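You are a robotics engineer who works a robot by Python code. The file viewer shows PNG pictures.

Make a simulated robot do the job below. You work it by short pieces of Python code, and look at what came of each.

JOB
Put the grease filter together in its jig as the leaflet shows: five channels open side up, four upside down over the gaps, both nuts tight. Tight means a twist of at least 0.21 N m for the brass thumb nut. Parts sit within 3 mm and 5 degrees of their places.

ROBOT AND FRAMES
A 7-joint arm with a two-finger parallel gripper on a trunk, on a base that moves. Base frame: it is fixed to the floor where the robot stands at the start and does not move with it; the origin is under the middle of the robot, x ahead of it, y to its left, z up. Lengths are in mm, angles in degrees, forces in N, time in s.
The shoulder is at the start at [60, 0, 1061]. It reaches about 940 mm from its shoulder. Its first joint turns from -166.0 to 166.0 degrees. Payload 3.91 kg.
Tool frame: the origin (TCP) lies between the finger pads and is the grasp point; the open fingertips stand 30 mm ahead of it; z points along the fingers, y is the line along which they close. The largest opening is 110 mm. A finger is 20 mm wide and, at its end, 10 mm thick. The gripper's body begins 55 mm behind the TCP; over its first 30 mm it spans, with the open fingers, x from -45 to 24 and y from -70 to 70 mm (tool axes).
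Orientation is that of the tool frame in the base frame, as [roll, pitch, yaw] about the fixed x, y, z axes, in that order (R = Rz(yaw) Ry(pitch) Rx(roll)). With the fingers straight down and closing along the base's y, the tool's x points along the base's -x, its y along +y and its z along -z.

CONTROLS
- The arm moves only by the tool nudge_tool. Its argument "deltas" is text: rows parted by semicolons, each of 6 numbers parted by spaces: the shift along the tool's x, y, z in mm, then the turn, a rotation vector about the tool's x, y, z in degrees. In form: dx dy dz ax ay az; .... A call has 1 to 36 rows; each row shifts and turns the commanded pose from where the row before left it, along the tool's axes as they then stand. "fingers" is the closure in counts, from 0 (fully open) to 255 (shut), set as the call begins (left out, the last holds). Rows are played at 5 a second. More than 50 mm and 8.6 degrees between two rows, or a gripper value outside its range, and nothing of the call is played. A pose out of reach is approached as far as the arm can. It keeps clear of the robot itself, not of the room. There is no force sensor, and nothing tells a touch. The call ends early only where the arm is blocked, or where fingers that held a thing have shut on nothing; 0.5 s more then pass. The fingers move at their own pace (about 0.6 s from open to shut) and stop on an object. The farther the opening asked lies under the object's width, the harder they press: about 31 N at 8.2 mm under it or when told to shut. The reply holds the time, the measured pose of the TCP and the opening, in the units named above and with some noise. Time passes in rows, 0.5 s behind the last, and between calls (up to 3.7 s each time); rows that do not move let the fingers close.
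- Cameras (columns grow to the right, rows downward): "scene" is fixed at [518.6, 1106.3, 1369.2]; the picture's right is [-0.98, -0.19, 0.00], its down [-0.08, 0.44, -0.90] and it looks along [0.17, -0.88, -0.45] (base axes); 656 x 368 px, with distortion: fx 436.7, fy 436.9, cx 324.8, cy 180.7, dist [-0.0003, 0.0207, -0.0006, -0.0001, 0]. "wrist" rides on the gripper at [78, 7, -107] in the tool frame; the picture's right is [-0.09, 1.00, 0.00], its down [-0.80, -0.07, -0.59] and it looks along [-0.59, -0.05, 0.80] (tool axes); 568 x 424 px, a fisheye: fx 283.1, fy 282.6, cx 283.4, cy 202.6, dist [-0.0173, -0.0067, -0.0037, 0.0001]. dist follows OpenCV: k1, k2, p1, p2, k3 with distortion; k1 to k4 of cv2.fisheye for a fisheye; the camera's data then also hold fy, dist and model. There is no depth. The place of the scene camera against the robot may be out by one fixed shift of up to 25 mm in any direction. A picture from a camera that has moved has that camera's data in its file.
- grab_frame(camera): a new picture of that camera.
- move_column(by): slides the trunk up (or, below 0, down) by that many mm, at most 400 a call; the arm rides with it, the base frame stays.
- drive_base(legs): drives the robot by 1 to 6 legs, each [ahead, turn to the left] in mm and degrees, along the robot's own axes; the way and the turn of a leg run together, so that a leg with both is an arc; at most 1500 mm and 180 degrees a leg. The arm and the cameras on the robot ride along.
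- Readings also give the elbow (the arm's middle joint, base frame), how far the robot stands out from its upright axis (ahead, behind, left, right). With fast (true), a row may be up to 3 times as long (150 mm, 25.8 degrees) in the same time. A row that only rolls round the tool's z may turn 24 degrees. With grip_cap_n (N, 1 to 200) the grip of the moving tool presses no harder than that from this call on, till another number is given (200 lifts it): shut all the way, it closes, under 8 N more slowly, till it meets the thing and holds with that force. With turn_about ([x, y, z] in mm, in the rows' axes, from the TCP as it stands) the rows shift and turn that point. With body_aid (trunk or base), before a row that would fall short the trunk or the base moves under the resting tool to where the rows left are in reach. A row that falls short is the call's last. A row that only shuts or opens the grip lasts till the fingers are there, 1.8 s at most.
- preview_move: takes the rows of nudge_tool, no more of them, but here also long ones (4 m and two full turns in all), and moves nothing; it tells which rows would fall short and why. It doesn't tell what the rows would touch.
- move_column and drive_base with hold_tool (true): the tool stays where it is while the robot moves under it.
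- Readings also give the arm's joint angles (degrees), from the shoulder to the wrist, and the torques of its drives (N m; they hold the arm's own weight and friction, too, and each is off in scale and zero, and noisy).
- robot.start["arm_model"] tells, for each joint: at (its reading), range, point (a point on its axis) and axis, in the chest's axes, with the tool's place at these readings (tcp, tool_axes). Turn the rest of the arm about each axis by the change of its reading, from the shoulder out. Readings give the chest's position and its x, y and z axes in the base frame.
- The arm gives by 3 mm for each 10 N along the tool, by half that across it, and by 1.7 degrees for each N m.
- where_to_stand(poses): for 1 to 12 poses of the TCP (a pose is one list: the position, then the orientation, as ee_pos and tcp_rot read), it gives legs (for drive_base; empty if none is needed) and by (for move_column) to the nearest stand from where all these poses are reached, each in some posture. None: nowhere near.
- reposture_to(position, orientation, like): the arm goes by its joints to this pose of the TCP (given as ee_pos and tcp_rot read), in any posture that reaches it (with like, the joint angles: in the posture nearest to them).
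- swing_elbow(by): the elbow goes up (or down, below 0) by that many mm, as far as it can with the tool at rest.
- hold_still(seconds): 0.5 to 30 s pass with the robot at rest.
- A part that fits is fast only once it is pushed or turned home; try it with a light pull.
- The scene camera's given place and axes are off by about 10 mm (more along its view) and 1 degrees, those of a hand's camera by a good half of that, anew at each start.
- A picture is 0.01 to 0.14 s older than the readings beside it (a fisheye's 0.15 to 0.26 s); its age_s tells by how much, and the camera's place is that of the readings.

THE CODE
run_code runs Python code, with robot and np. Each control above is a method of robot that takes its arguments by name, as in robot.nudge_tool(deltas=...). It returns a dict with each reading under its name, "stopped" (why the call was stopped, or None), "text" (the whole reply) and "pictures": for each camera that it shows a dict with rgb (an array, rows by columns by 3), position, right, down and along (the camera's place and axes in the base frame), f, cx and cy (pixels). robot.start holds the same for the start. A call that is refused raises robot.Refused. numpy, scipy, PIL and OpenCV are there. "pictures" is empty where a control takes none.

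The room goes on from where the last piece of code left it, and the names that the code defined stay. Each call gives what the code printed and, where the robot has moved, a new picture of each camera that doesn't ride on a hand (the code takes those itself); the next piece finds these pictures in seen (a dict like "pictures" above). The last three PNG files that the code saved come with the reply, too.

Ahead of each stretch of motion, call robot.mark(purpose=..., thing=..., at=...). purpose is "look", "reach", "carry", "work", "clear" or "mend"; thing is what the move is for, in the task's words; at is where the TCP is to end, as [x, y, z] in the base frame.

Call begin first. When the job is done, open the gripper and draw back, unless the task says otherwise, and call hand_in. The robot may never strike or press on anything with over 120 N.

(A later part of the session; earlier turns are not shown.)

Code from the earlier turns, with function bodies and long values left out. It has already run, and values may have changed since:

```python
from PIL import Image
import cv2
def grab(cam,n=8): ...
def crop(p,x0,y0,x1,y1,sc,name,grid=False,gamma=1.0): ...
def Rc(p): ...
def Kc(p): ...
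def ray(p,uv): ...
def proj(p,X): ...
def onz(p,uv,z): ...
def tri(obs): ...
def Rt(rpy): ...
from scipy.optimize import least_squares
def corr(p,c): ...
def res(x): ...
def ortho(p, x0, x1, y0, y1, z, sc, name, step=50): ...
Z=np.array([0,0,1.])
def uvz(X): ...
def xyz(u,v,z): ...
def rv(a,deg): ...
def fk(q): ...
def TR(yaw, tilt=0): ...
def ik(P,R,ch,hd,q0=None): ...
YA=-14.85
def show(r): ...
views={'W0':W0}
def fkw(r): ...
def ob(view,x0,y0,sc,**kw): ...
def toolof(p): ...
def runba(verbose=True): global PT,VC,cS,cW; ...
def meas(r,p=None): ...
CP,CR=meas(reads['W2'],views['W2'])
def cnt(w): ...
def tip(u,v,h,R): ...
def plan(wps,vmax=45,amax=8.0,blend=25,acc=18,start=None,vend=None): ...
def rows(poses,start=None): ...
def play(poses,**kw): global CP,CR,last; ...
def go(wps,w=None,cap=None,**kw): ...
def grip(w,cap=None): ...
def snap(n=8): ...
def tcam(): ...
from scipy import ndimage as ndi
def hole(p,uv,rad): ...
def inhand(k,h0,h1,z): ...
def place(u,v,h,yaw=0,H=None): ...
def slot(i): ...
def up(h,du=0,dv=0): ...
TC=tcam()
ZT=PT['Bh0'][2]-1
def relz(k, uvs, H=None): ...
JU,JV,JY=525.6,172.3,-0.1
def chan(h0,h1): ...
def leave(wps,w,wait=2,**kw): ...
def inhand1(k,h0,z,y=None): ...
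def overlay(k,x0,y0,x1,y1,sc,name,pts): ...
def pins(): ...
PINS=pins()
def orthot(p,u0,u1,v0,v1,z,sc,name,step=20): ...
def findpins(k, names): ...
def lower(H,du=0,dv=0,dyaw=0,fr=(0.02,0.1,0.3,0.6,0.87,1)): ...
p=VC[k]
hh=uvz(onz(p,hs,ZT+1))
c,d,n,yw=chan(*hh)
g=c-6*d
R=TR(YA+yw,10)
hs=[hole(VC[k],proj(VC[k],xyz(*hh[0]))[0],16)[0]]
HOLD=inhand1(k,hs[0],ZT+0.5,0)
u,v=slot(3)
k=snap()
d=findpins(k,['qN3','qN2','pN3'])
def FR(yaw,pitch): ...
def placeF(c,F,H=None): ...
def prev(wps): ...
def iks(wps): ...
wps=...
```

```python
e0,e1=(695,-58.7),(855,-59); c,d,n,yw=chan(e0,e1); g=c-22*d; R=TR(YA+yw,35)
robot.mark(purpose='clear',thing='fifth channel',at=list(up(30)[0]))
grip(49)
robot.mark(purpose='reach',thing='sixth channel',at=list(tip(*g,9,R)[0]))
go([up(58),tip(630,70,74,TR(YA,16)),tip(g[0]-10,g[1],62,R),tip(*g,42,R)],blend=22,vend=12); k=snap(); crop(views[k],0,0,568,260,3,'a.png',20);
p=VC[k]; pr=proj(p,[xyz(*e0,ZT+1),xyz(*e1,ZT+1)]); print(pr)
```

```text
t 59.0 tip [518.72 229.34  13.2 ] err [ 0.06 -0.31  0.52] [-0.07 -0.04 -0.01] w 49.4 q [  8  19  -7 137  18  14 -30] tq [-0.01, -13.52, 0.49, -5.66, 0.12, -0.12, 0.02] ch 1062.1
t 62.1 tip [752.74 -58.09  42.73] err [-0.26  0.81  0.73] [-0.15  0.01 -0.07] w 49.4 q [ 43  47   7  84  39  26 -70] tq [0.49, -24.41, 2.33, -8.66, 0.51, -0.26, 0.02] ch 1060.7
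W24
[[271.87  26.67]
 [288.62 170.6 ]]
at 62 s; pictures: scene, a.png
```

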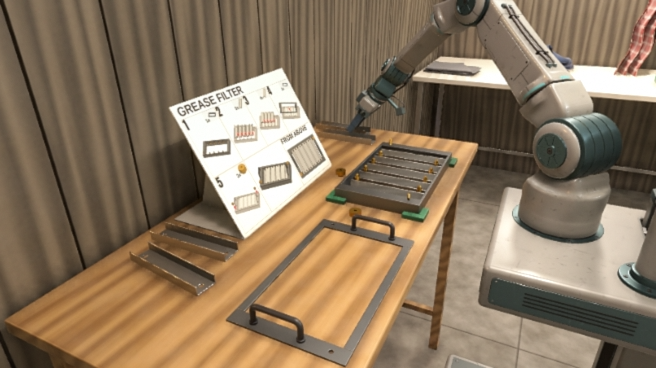

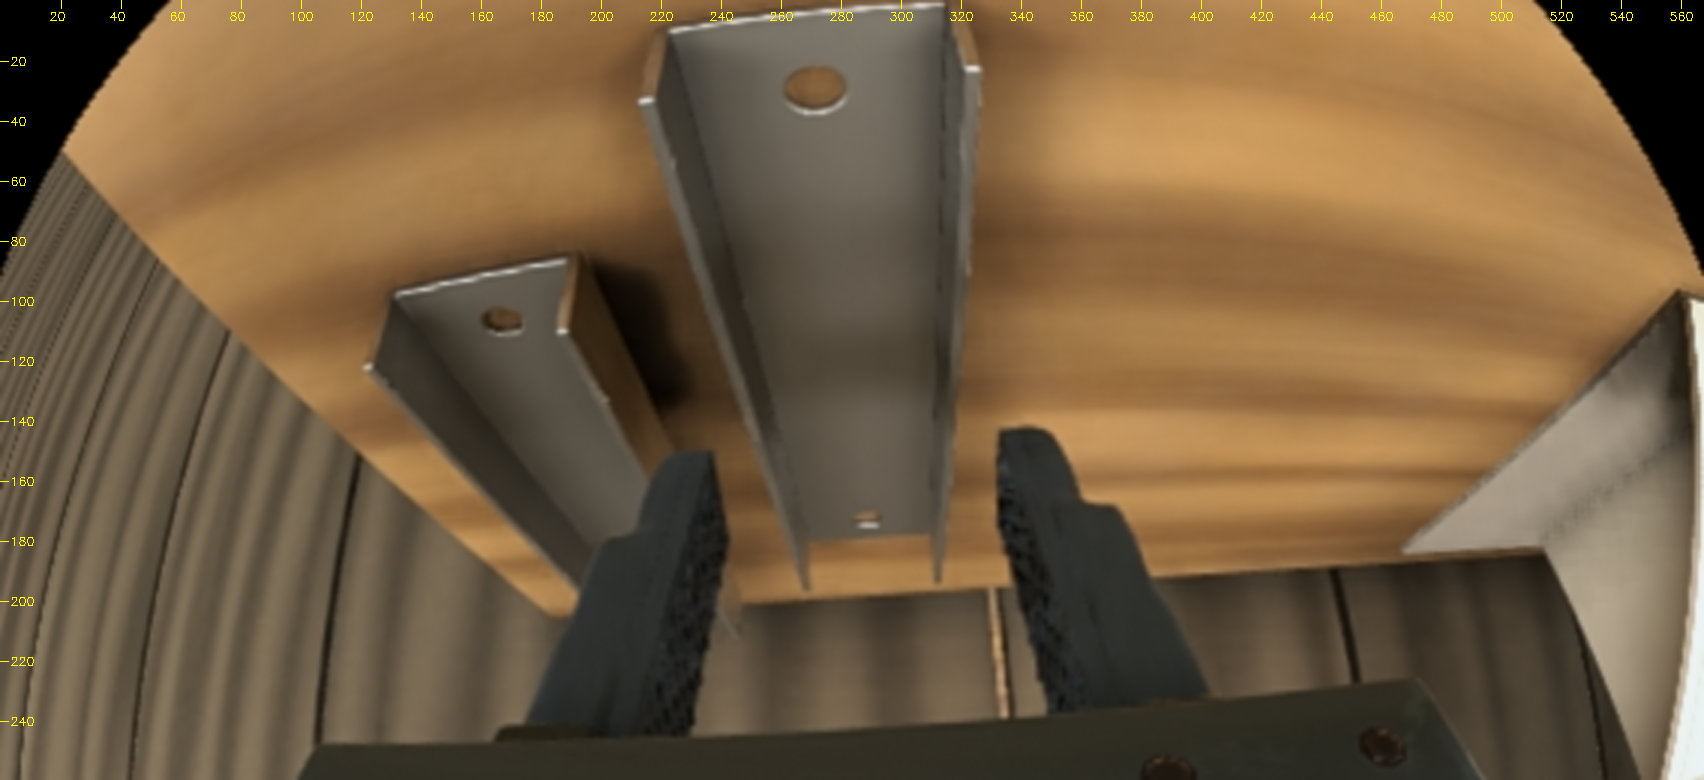

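```python
def zfit(k,hs,L=160):
    p=VC[k]; a,b=onz(p,hs,ZT+1); h=p['position'][2]-ZT-1; return p['position'][2]-h*L/np.linalg.norm(a-b)
hs=[hole(p,(271,28),14)[0],hole(p,(288.5,171.5),6)[0]]; print(uvz(onz(p,hs,ZT+1)),zfit(k,hs)-ZT)
z=zfit(k,hs); print('ends',uvz(onz(p,[(268,3.2),(289,178.3)],z+1)),uvz(onz(p,hs,z)))
go([tip(*g,9,R)],w=54,acc=10,vend=8)
grip(0); k=snap(); crop(views[k],0,0,568,260,3,'a.png',20);
```

```text
[[696.07 -59.1  859.18]
 [857.33 -59.36 859.18]] 1.874312439068376
ends [[680.17 -58.98 861.05]
 [868.78 -59.4  861.05]] [[695.44 -59.06 860.05]
 [855.44 -59.32 860.05]]
t 63.4 tip [751.89 -59.51   8.88] err [-1.09 -0.62 -0.11] [-0.16  0.04 -0.03] w 54.5 q [ 44  50   9  84  39  23 -73] tq [0.05, -24.72, 2.51, -8.22, 0.41, -0.19, 0.05] ch 1060.7
t 64.3 tip [752.76 -59.79   9.37] err [-0.24 -0.91  0.37] [-0.12  0.   -0.07] w 43.0 q [ 44  50   9  84  39  23 -73] tq [0.07, -26.54, 2.51, -8.46, 0.44, -0.19, 0.09] ch 1060.6
W25
at 64 s; pictures: scene, a.png
```

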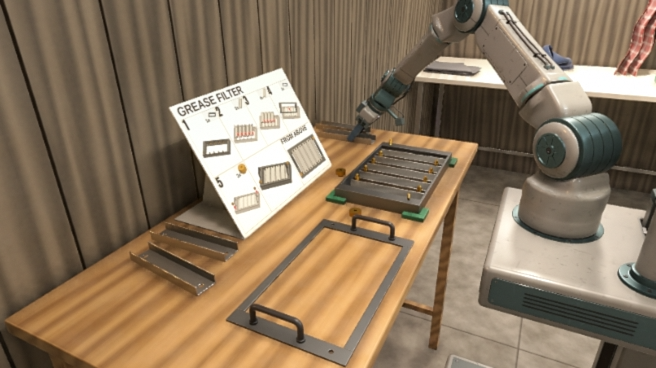

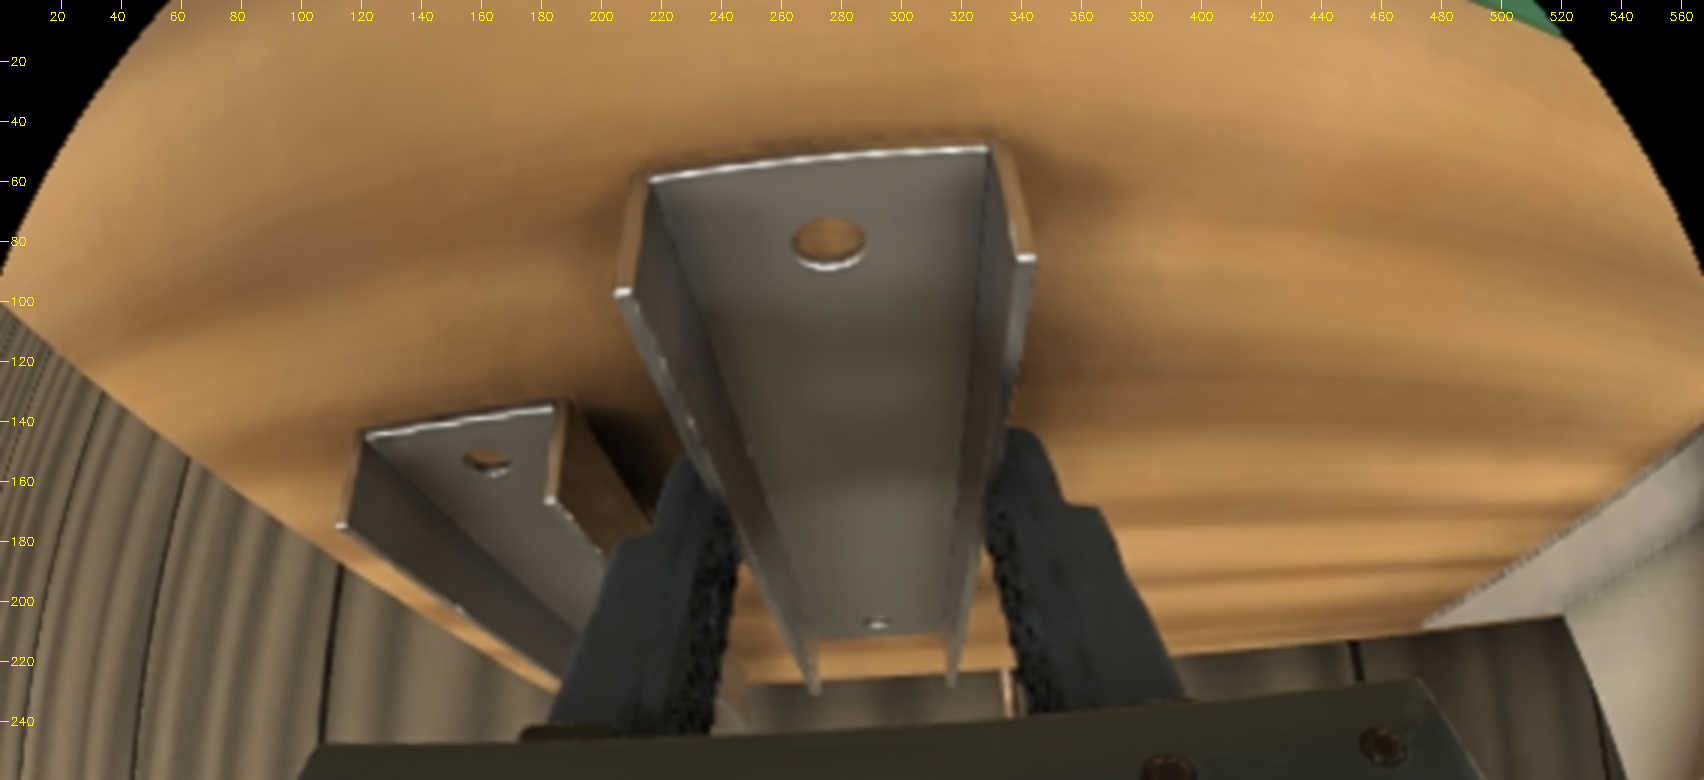

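```python
hs=[hole(VC[k],(276,79),16)[0],np.array([291.8,205.3])]; z=zfit(k,hs); print(z-ZT); HOLD=inhand1(k,hs[0],z,0)
def chanpose(pose=None):
    P,R=pose or (CP,CR); c=uvz(P+R@HOLD[0])-[0,0,ZT]; F=R@HOLD[1]; y=uvz(F[:,1]); yaw=np.degrees(np.arctan2(-y[0],y[1])); G=FR(yaw,0).T@F
    return c,yaw,np.degrees(np.arctan2(-G[2,0],G[0,0])),np.degrees(np.arcsin(y[2]))
def standpath(su,sv,syaw,hend):
    c,yaw,_,_=chanpose(); w=[up(28,-4)]
    for f in (.2,.4,.6,.8,1):
        th=89.4*f; w.append(placeF((c[0]+(su-c[0])*f,c[1]+(sv-c[1])*f,95*np.sin(np.radians(th))+40-12*f),FR(yaw+(syaw-yaw)*f,th)))
    return w+[placeF((su,sv,95+hend),FR(syaw,89.4))]
ST=(550,-90,35); wps=standpath(*ST,4)
robot.mark(purpose='carry',thing='sixth channel, to stand it on end for turning over',at=list(wps[-1][0]-[0,0,4]))
go(wps,blend=14,vend=7); k=snap(); crop(views[k],0,0,568,260,3,'a.png',20); print(chanpose(toolof(views[k])))
crop(grab('scene'),300,20,480,170,6,'b.png',10);
```

```text
0.7964212187082467
hole [275.63  79.2 ] [697.58 -60.14 858.97] in hand [-15.05  -0.45  51.17] [-0.82  0.    0.57]
t 68.1 tip [557.4  -85.63 124.5 ] err [ 0.42 -0.42  0.95] [-0.   -0.03  0.17] w 43.0 q [ 11  53 -29  73 -27  82 -59] tq [0.38, -25.18, -3.1, -8.04, -0.73, 0.74, 0.02] ch 1060.5
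W26
(array([550.51, -90.78,  99.73]), np.float64(35.142617926402494), np.float64(89.38657897329766), np.float64(-0.010770057217547499))
at 68 s; pictures: scene, a.png, b.png
```

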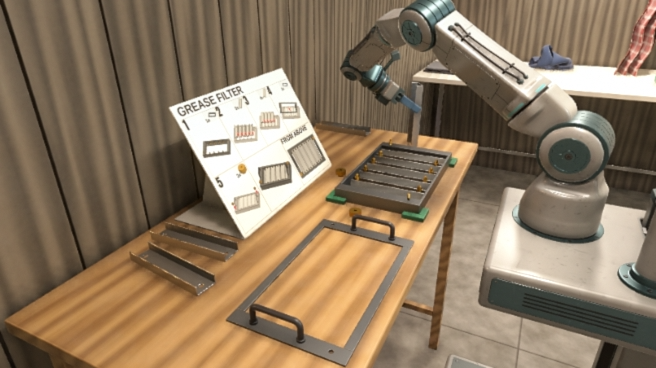

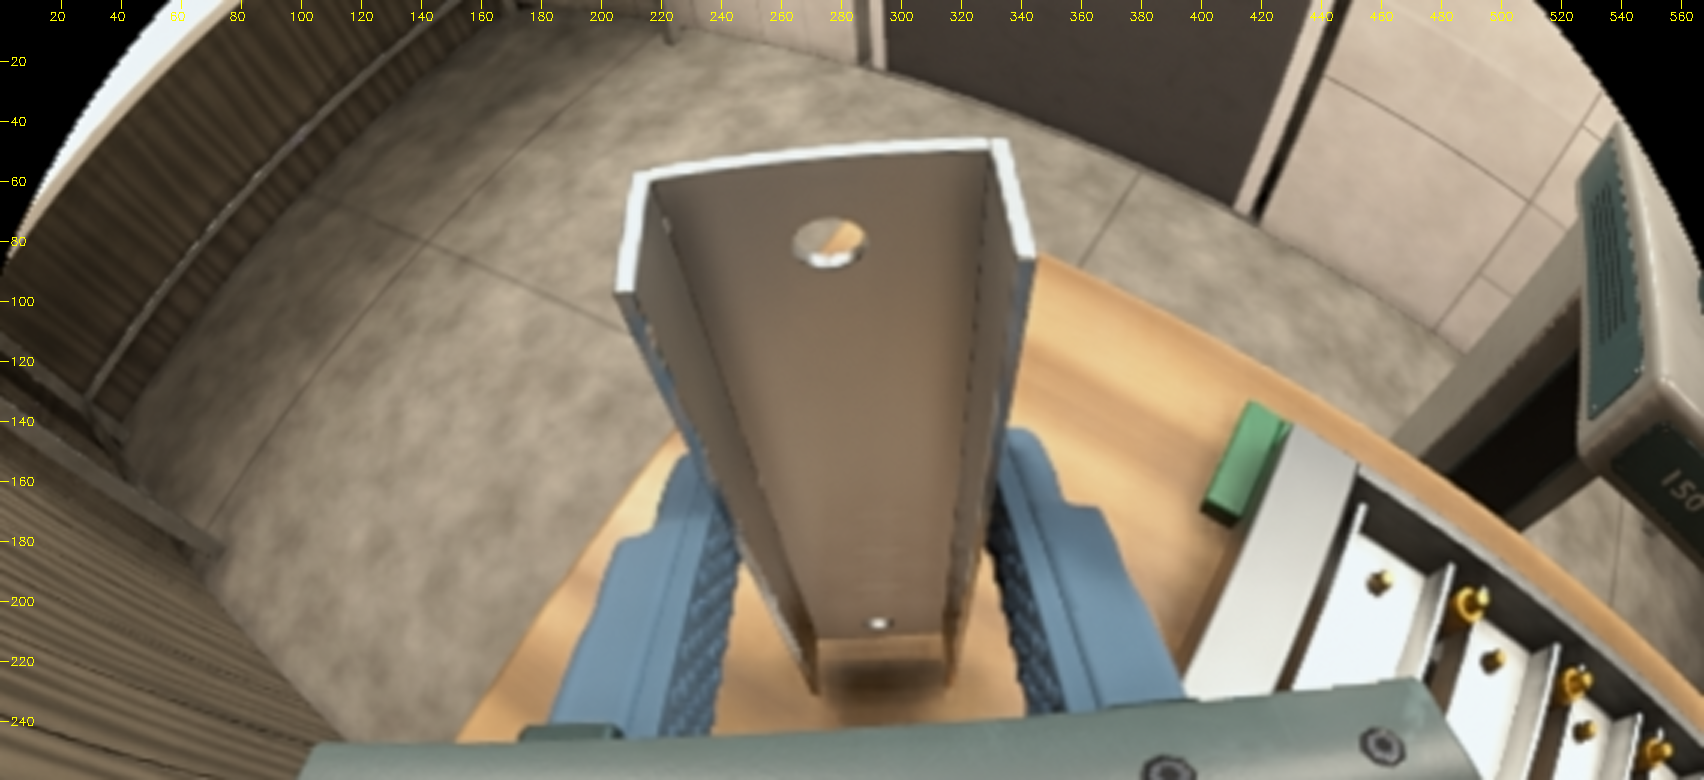

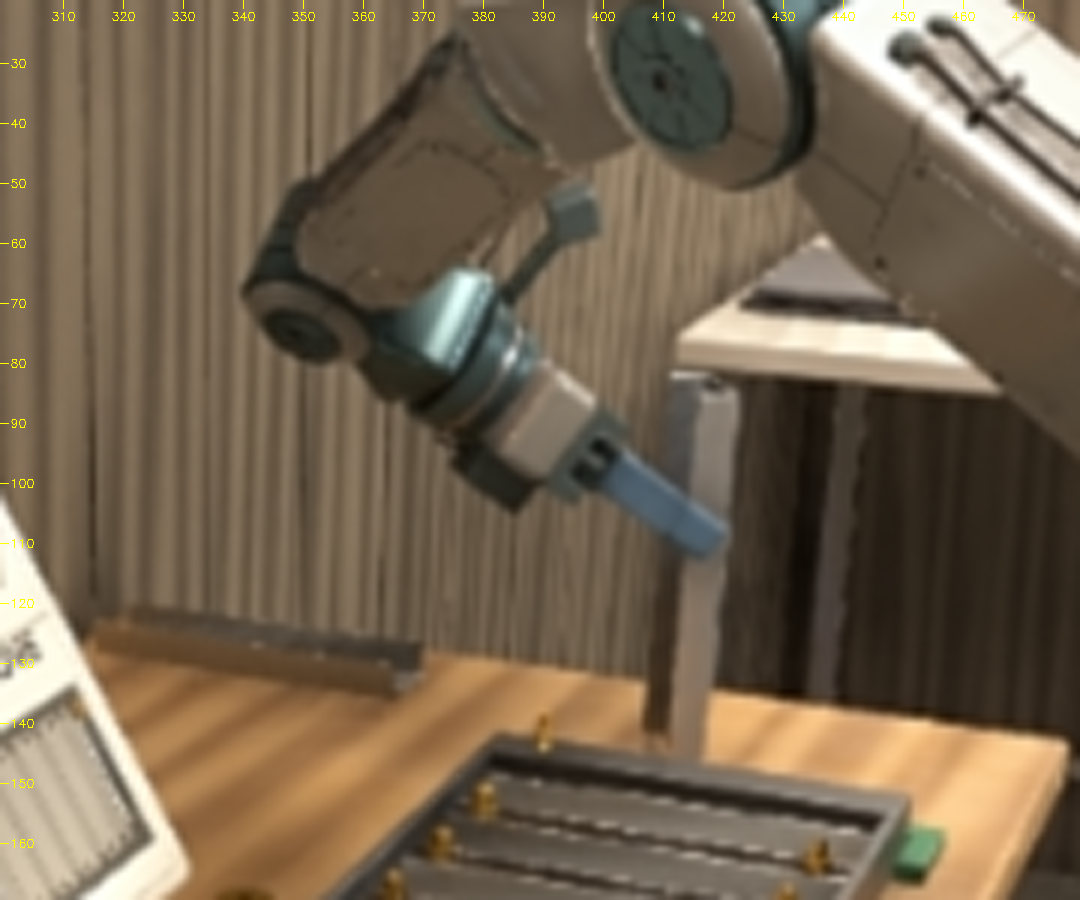

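```python
d=findpins(k,['qN0','qN1','pN0','pN1']); overlay(k,400,120,568,260,7,'b.png',list(PINS.values())+[PT['fNR'],PT['fiNR']])
play([up(-2.5),up(-4.5),up(-5.5)]); k=snap(); crop(views[k],0,0,568,260,3,'a.png',20); print(chanpose(toolof(views[k])))
```

```text
qN0 [494.41 200.31] score 35 seen-known [-1.85 -2.04]
pN0 [463.05 193.47] score 18 seen-known [-0.18 -1.82]
pN1 [500.59 220.07] score 14 seen-known [-1.13 -7.14]
t 69.2 tip [556.6  -84.77 119.71] err [-0.37  0.42  1.66] [ 0.01 -0.03  0.13] w 43.0 q [ 11  53 -29  73 -26  82 -59] tq [0.26, -24.98, -3.41, -7.51, -0.8, 0.57, 0.08] ch 1060.5
W27
(array([549.36, -89.73,  95.  ]), np.float64(35.07830141710835), np.float64(89.38799402803366), np.float64(0.026342966178662202))
at 69 s; pictures: scene, b.png, a.png
```

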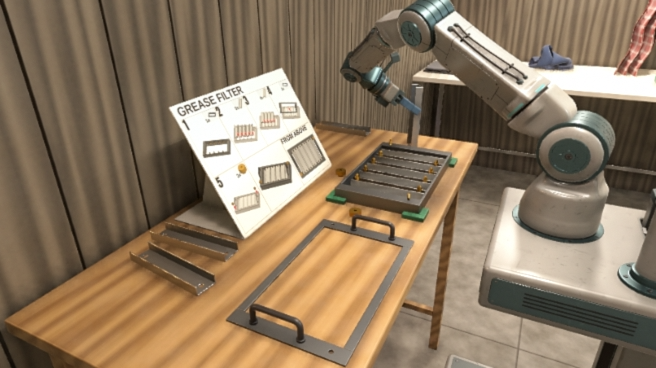

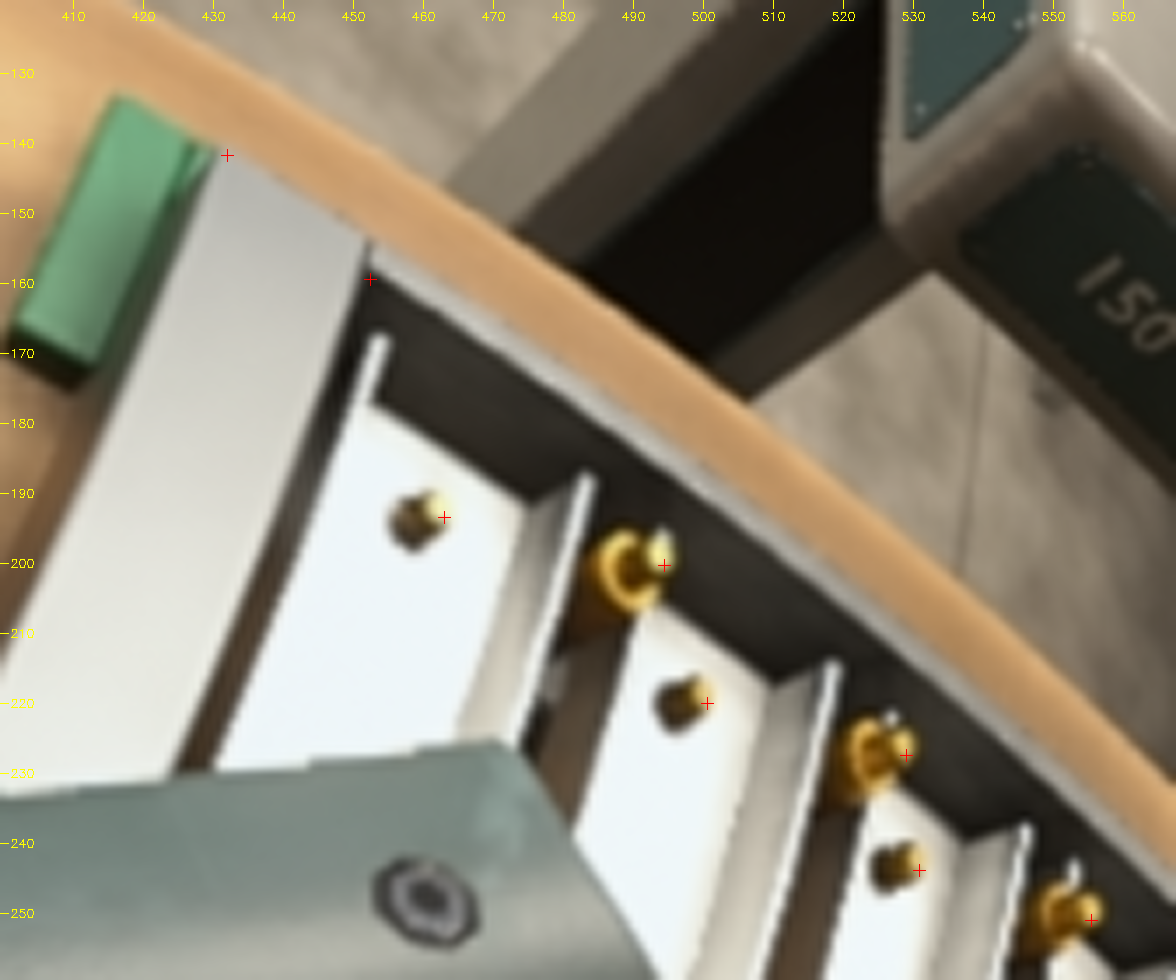

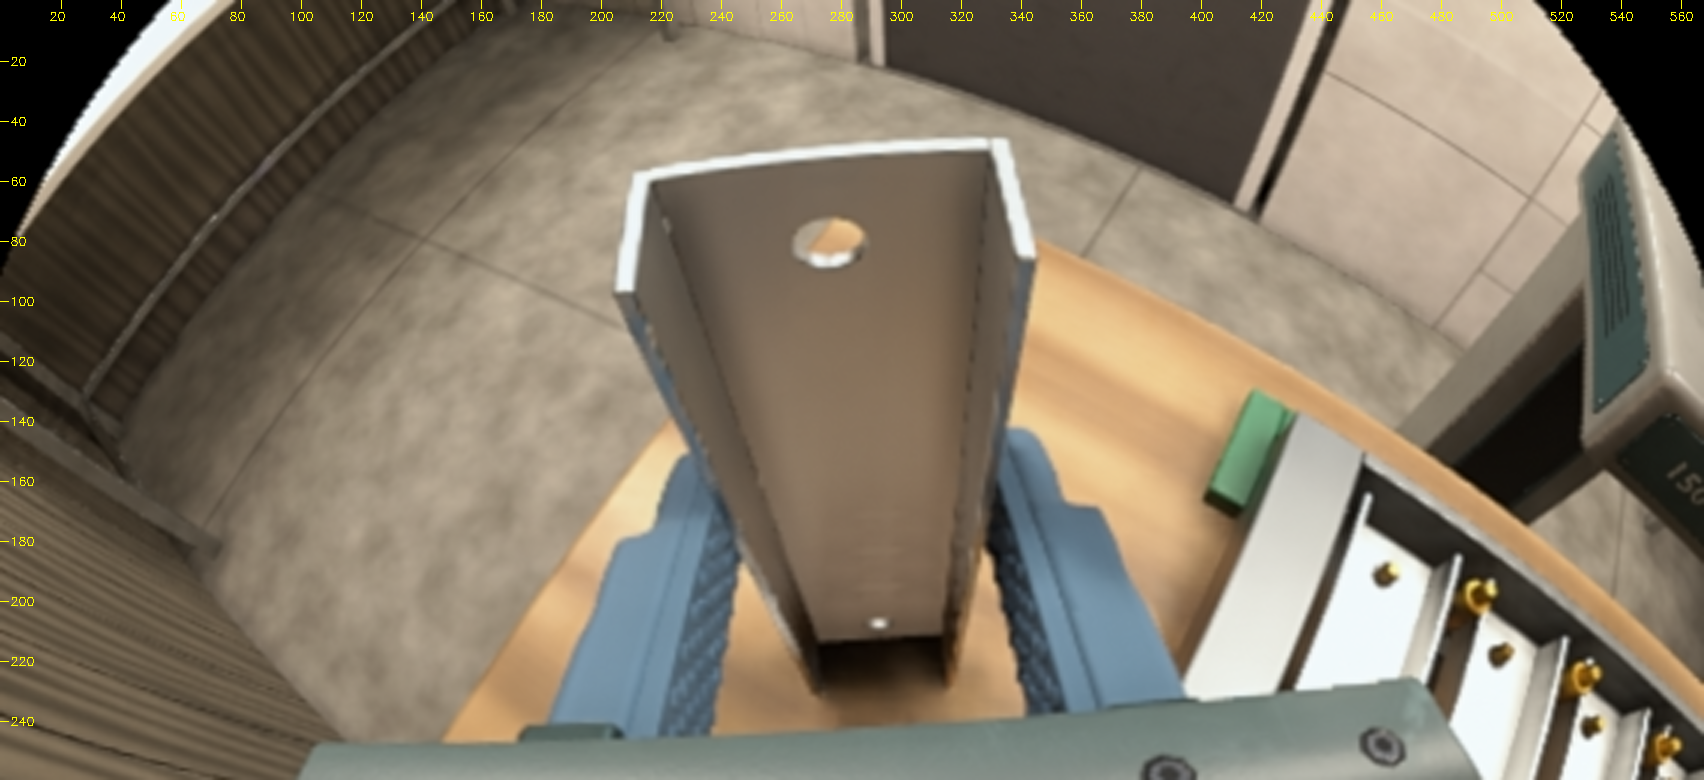

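```python
play([up(-1.3)]); k=snap(); crop(views[k],230,190,360,250,8,'a.png',10); crop(views['W27'],230,190,360,250,8,'b.png',10); print(chanpose(toolof(views[k])))
```

```text
t 69.7 tip [556.61 -84.96 117.86] err [-0.35  0.24  1.09] [-0.02  0.02  0.14] w 43.0 q [ 11  54 -29  73 -26  82 -59] tq [0.09, -24.34, -3.14, -7.87, -0.78, 0.68, 0.08] ch 1060.5
W28
(array([549.68, -89.77,  93.02]), np.float64(35.06823248015605), np.float64(89.42277814741313), np.float64(0.008408941542218544))
at 70 s; pictures: scene, a.png, b.png
```

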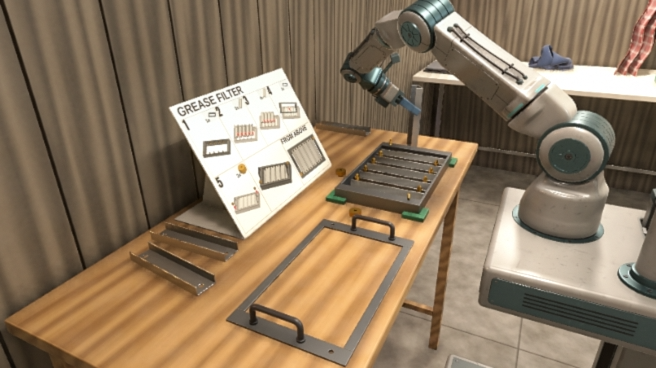

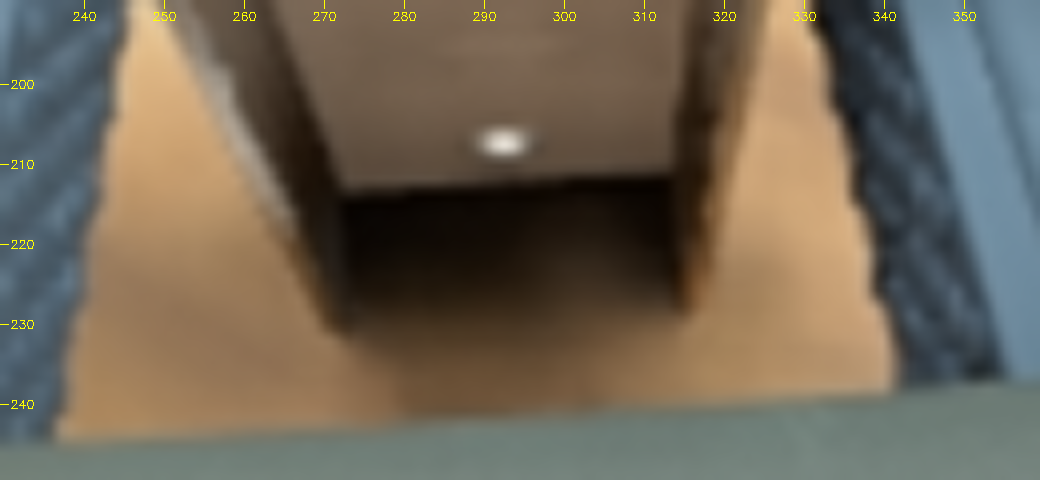

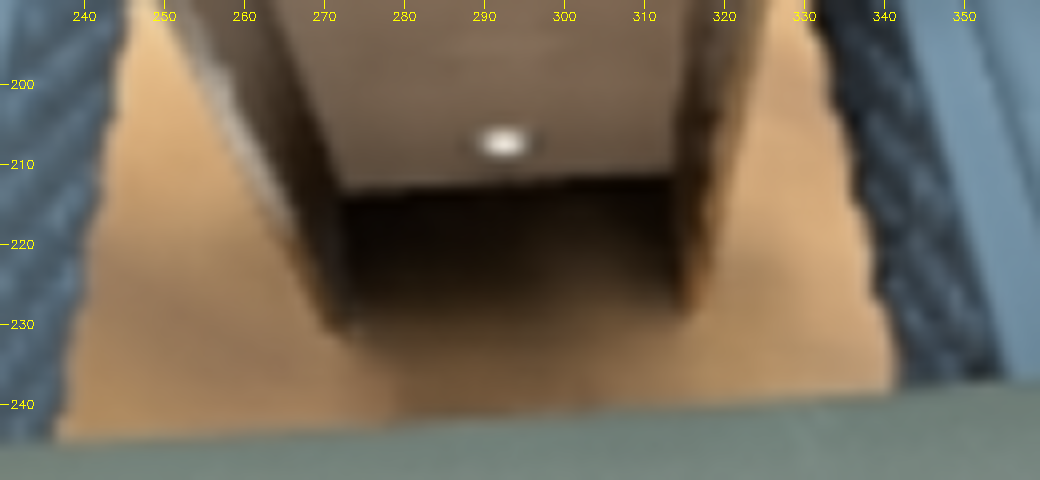

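```python
def flow(k1,k2,box,z):
    x0,y0,x1,y1=box; g=[np.clip(views[k]['rgb'].mean(2),0,255).astype(np.uint8) for k in (k1,k2)]
    m=np.zeros_like(g[0]); m[y0:y1,x0:x1]=1; a=cv2.goodFeaturesToTrack(g[0],40,0.05,5,mask=m); b,st,_=cv2.calcOpticalFlowPyrLK(g[0],g[1],a,None,winSize=(13,13),maxLevel=2)
    a=a[st[:,0]>0,0]; b=b[st[:,0]>0,0]; p=VC[k1]; X=onz(p,a,z)
    o=least_squares(lambda t:(proj(p,X-t)-b).ravel(),np.zeros(3),loss='soft_l1',f_scale=0.2); o1=least_squares(lambda t:(proj(p,X-t*Z)-b).ravel(),np.zeros(1),loss='soft_l1',f_scale=0.2); return uvz(o.x),o1.x,len(a)
print(flow('W26','W27',(400,130,560,222),ZT+22),flow('W27','W28',(400,130,560,222),ZT+22))
```

```text
(array([ 0.41,  0.9 , -5.88]), array([-5.29]), 22) (array([-0.  , -0.03, -0.72]), array([-0.73]), 27)
at 70 s; pictures: none, as the robot has not moved
```

```python
play([up(-1.2)]); k=snap(); print(flow('W28',k,(400,130,560,222),ZT+22),chanpose(toolof(views[k])),chanpose())
```

```text
t 70.0 tip [556.53 -84.88 117.94] err [-0.42  0.31  2.37] [-0.07 -0.02  0.07] w 43.0 q [ 11  54 -29  73 -26  82 -59] tq [0.47, -22.9, -2.29, -7.13, -0.52, 0.34, 0.11] ch 1060.5
W29
(array([ 0.14, -0.13, -1.09]), array([-1.29]), 29) (array([549.62, -89.69,  93.06]), np.float64(35.01328844702454), np.float64(89.42470948633937), np.float64(-0.042756051134476364)) (array([550., -90.,  91.]), np.float64(35.0), np.float64(89.4), np.float64(-1.6133638121402485e-14))
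at 70 s; pictures: scene
```

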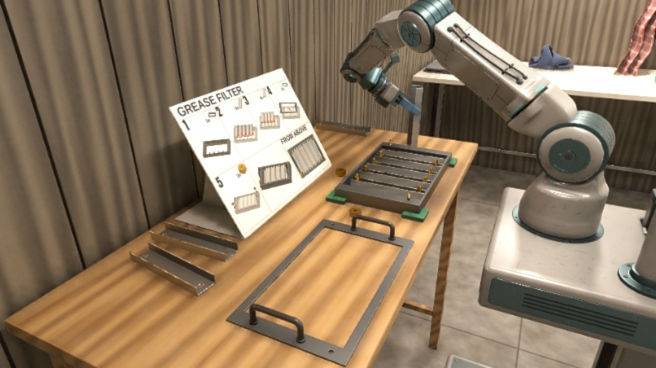

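```python
robot.mark(purpose='clear',thing='sixth channel, standing on end',at=list(CP))
grip(78); k=snap(); crop(views[k],0,0,568,260,3,'a.png',20);
def regrip_path(su,sv,syaw,t1=-55,t2=70,depth=12,h=96):
    d=np.array([np.cos(np.radians(syaw)),np.sin(np.radians(syaw))]); s=np.array([su,sv]); o=[]
    for t,hh,dd in ((t1+25,130,8),(0,134,8),(28,130,9),(t2,h,depth)): o.append(tip(*(s+dd*d),hh,TR(YA+syaw,t)))
    return o
wps=regrip_path(549,-90.3,35); prev(wps)
```

```text
t 70.6 tip [557.02 -84.74 116.92] err [0.07 0.46 1.33] [-0.1   0.02  0.06] w 78.0 q [ 10  54 -29  73 -26  81 -59] tq [0.52, -25.53, -3.12, -7.08, -0.63, 0.51, 0.02] ch 1060.4
W30
every row is in reach
at 71 s; pictures: scene, a.png
```

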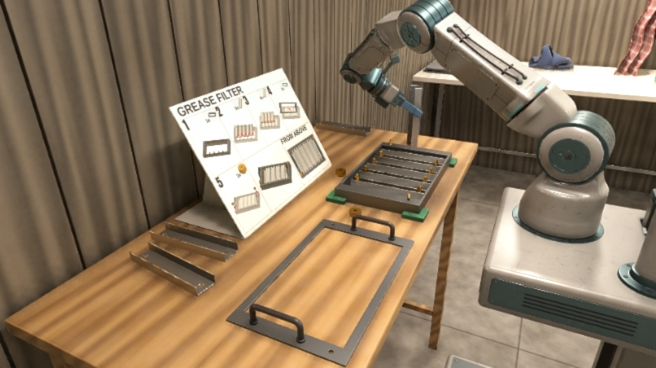

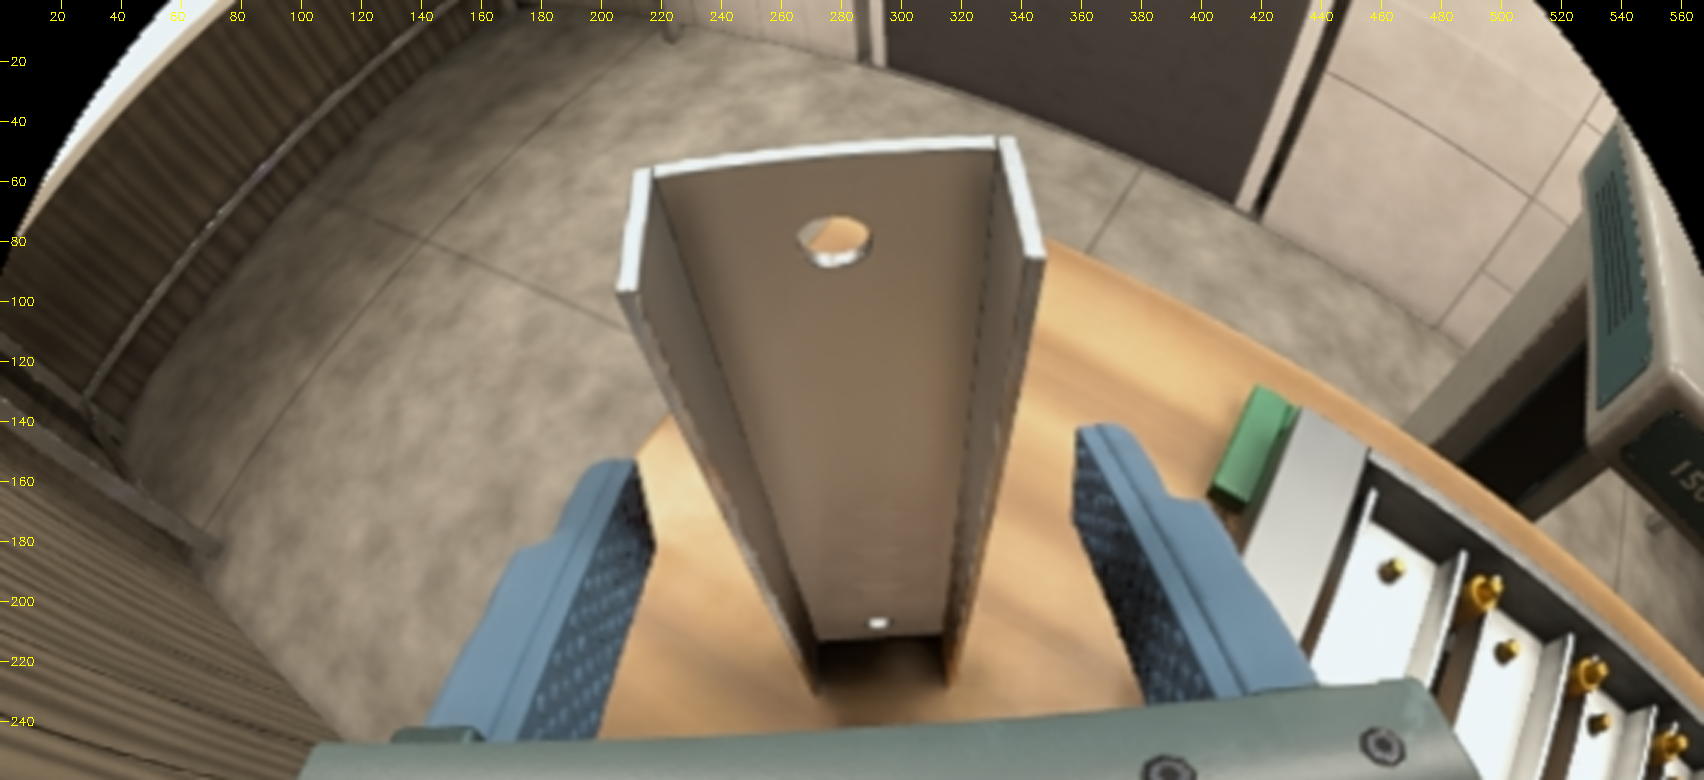

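```python
robot.mark(purpose='reach',thing='sixth channel, from its back',at=list(wps[-1][0]))
go(wps,blend=30,vend=12); k=snap(); crop(views[k],0,0,568,260,3,'a.png',20); crop(grab('scene'),360,20,540,170,6,'b.png',10);
```

```text
t 74.9 tip [557.87 -84.4   97.43] err [-0.95 -0.91  1.57] [-0.37  0.09 -0.02] w 78.0 q [  77   50   15   92   60   74 -137] tq [0.03, -24.2, 3.6, -7.0, 0.82, 0.8, 0.12] ch 1062.4
W31
at 75 s; pictures: scene, a.png, b.png
```

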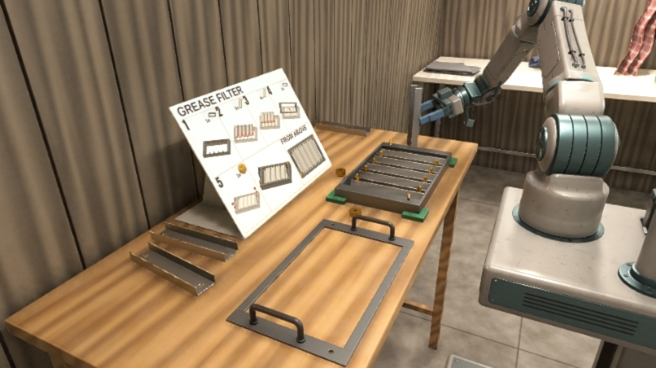

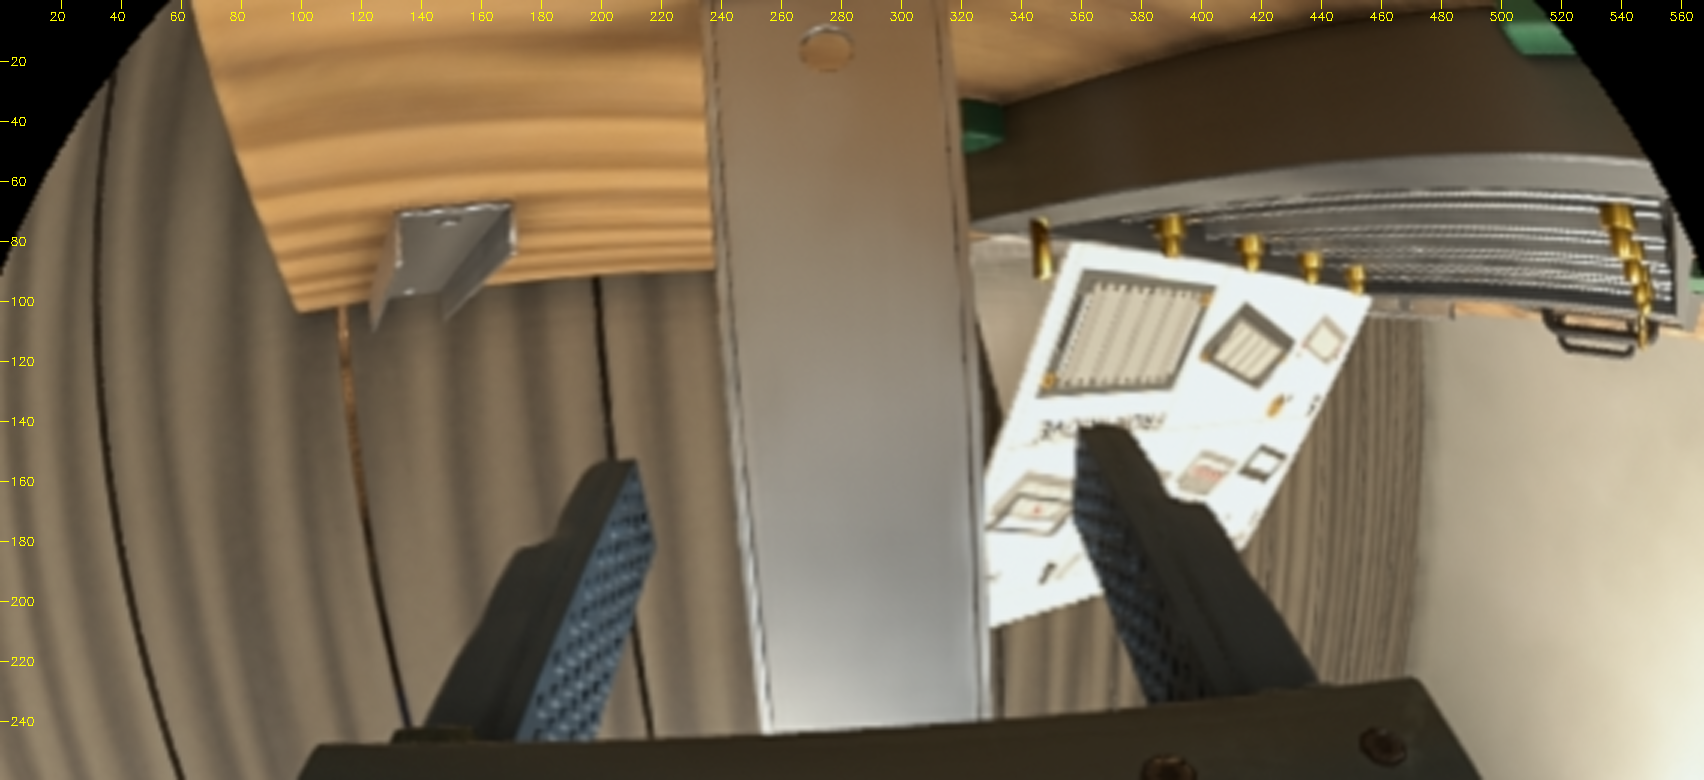

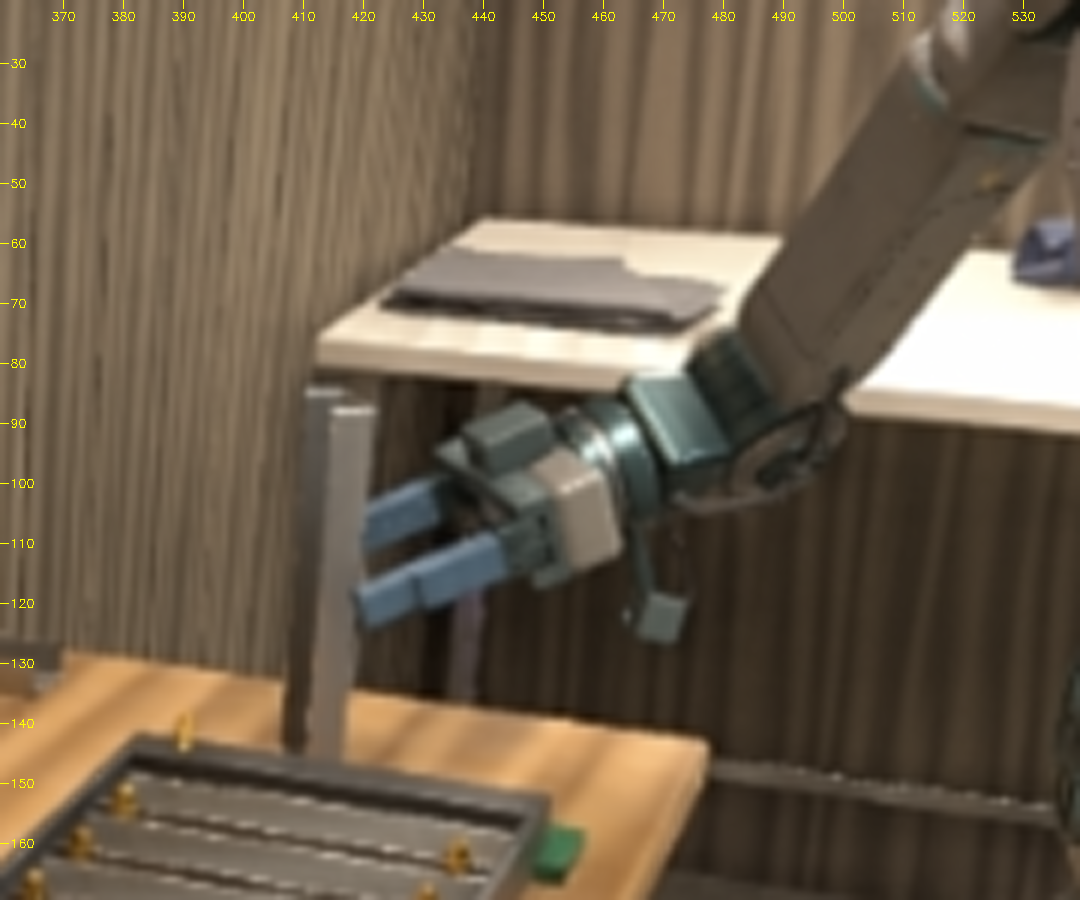

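```python
def webfit(k,H,xs=(-60,-40,-20,0,20,30),rng=6):
    # edges of the web (top face, z=+1 in the channel frame), in the channel frame H (tool coordinates)
    img=views[k]['rgb']; cam=H[1].T@(TC['position']-H[0]); out=[]
    for x in xs:
        e=[]
        for s in (-1,1):
            ys=np.arange(-rng,rng,.1)+22*s; prof=0
            for dx in np.arange(-4,4.1,1):
                uv=proj(TC,H[0]+np.c_[0*ys+x+dx,ys,0*ys+1]@H[1].T); prof=prof+np.array([ndi.map_coordinates(img[...,c],[uv[:,1],uv[:,0]],order=1) for c in range(3)])/9
            g=np.linalg.norm(ndi.gaussian_filter1d(prof,3,axis=1,order=1),axis=0); pk=[i for i in range(1,len(g)-1) if g[i]>=g[i-1] and g[i]>g[i+1] and g[i]>.5*g.max()]
            e.append(ys[pk[-1] if s>0 else pk[0]])
        out.append([x,(e[0]+e[1])/2,e[1]-e[0]])
    out=np.array(out); print(out.T); w=np.median(out[:,2]); dz=(cam[2]-1)*(1-44/w); print('web nearer by',dz); return dz,out
def hold2(k,su,sv,syaw):
    P,R=toolof(views[k]); y=R[:,1]; x=Z-y*(y@Z); x/=np.linalg.norm(x); F=np.array([x,y,np.cross(x,y)]).T; o=R.T@(xyz(su,sv,ZT+95)-P); o[1]=0; return (o,R.T@F)
H2=hold2(k,549,-90.3,35); print(H2); webfit(k,H2);
```

```text
(array([ 6.13,  0.  , 20.7 ]), array([[-0.94,  0.  ,  0.35],
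       [ 0.  ,  1.  , -0.  ],
       [-0.35, -0.  , -0.94]]))
[[-60.   -40.   -20.     0.    20.    30.  ]
 [  0.6   -0.55   1.25   1.05   0.45   0.3 ]
 [ 42.2   40.7   43.3   42.9   41.9   41.8 ]]
web nearer by -6.515175694701588
at 75 s; pictures: none, as the robot has not moved
```

```python
def rect(k,H,name,x0=-100,x1=50,y=32,sc=10,z=1):
    xs=np.arange(x0,x1,1/sc); ys=np.arange(y,-y,-1/sc); X,Y=np.meshgrid(xs,ys)
    uv=proj(TC,H[0]+np.c_[X.ravel(),Y.ravel(),np.full(X.size,z)]@H[1].T).astype(np.float32)
    a=cv2.remap(views[k]['rgb'].astype(np.float32),uv[:,0].reshape(X.shape),uv[:,1].reshape(X.shape),cv2.INTER_CUBIC); a=np.ascontiguousarray(np.clip(a,0,255).astype(np.uint8))
    for xx in range(x0,x1,10):
        for yy in (-22,22): cv2.line(a,((xx-x0)*sc,(y-yy)*sc),((xx-x0+3)*sc,(y-yy)*sc),(255,0,0),1)
        cv2.putText(a,str(xx),((xx-x0)*sc,12),0,0.4,(255,255,0),1)
    for xx in (-80,80): cv2.circle(a,((xx-x0)*sc,y*sc),int(4.75*sc),(255,0,0),1)
    Image.fromarray(a).save(name)
rect(k,H2,'a.png')
```

```text
at 75 s; pictures: a.png
```

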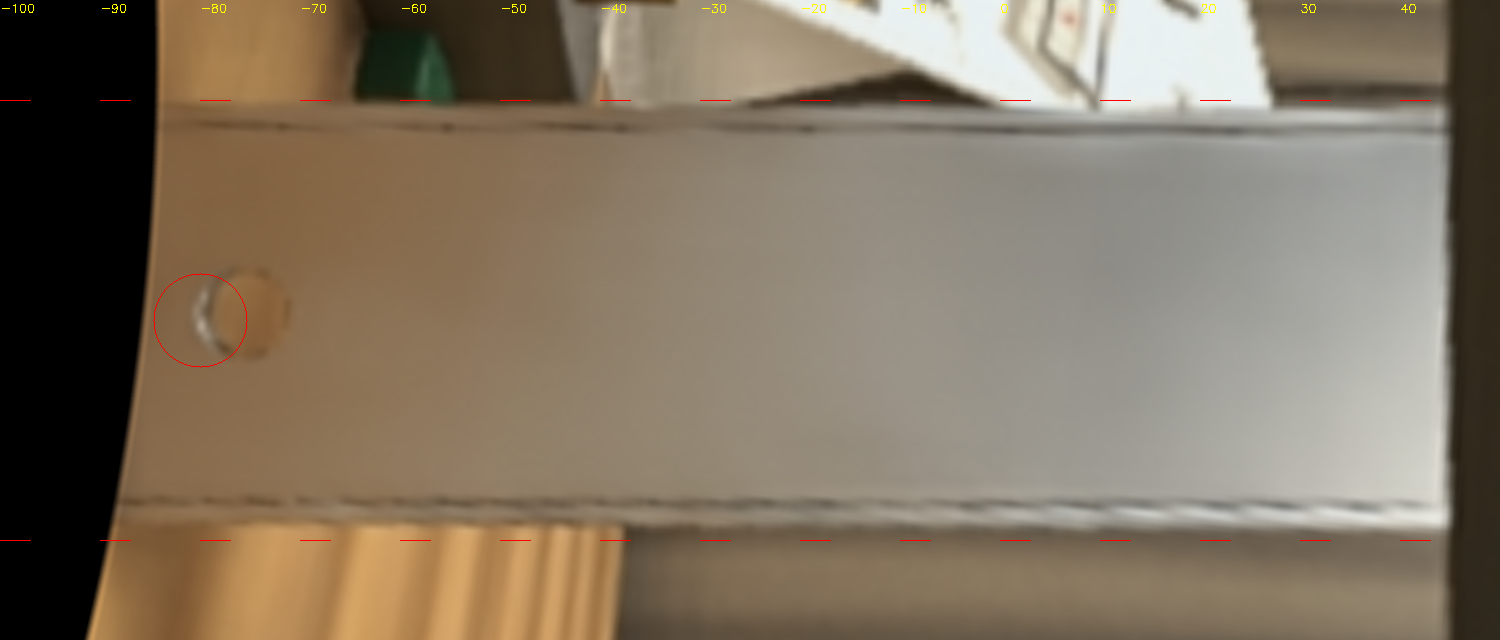

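```python
rect('W26',HOLD,'b.png',z=19); rect('W26',HOLD,'c.png',z=-1)
a=np.radians(35); play([up(-2,3*np.cos(a),3*np.sin(a)),up(-4,5*np.cos(a),5*np.sin(a))],fingers=cnt(52))
grip(0); k=snap(); H2=hold2(k,549+5.5*np.cos(a),-90.3+5.5*np.sin(a),35); print(H2[0]); webfit(k,H2); rect(k,H2,'a.png')
```

```text
t 75.6 tip [562.09 -82.06  93.04] err [-0.81 -1.47  1.18] [-0.41  0.06  0.07] w 52.3 q [  77   50   15   92   60   73 -138] tq [-0.01, -23.54, 3.75, -6.68, 0.91, 0.77, 0.03] ch 1062.4
t 76.5 tip [561.9  -81.87  93.12] err [-0.98 -1.29  1.26] [-0.29  0.14  0.06] w 43.3 q [  77   50   15   92   60   73 -138] tq [0.36, -23.84, 3.62, -6.97, 0.97, 0.95, 0.11] ch 1062.4
W32
[ 2.16  0.   19.62]
[[-60.   -40.   -20.     0.    20.    30.  ]
 [  0.15   0.3    1.1   -0.45   1.     2.1 ]
 [ 44.1   43.2   45.4   44.5   45.4   47.8 ]]
web nearer by 2.977423513663862
at 77 s; pictures: scene, b.png, c.png, a.png
```

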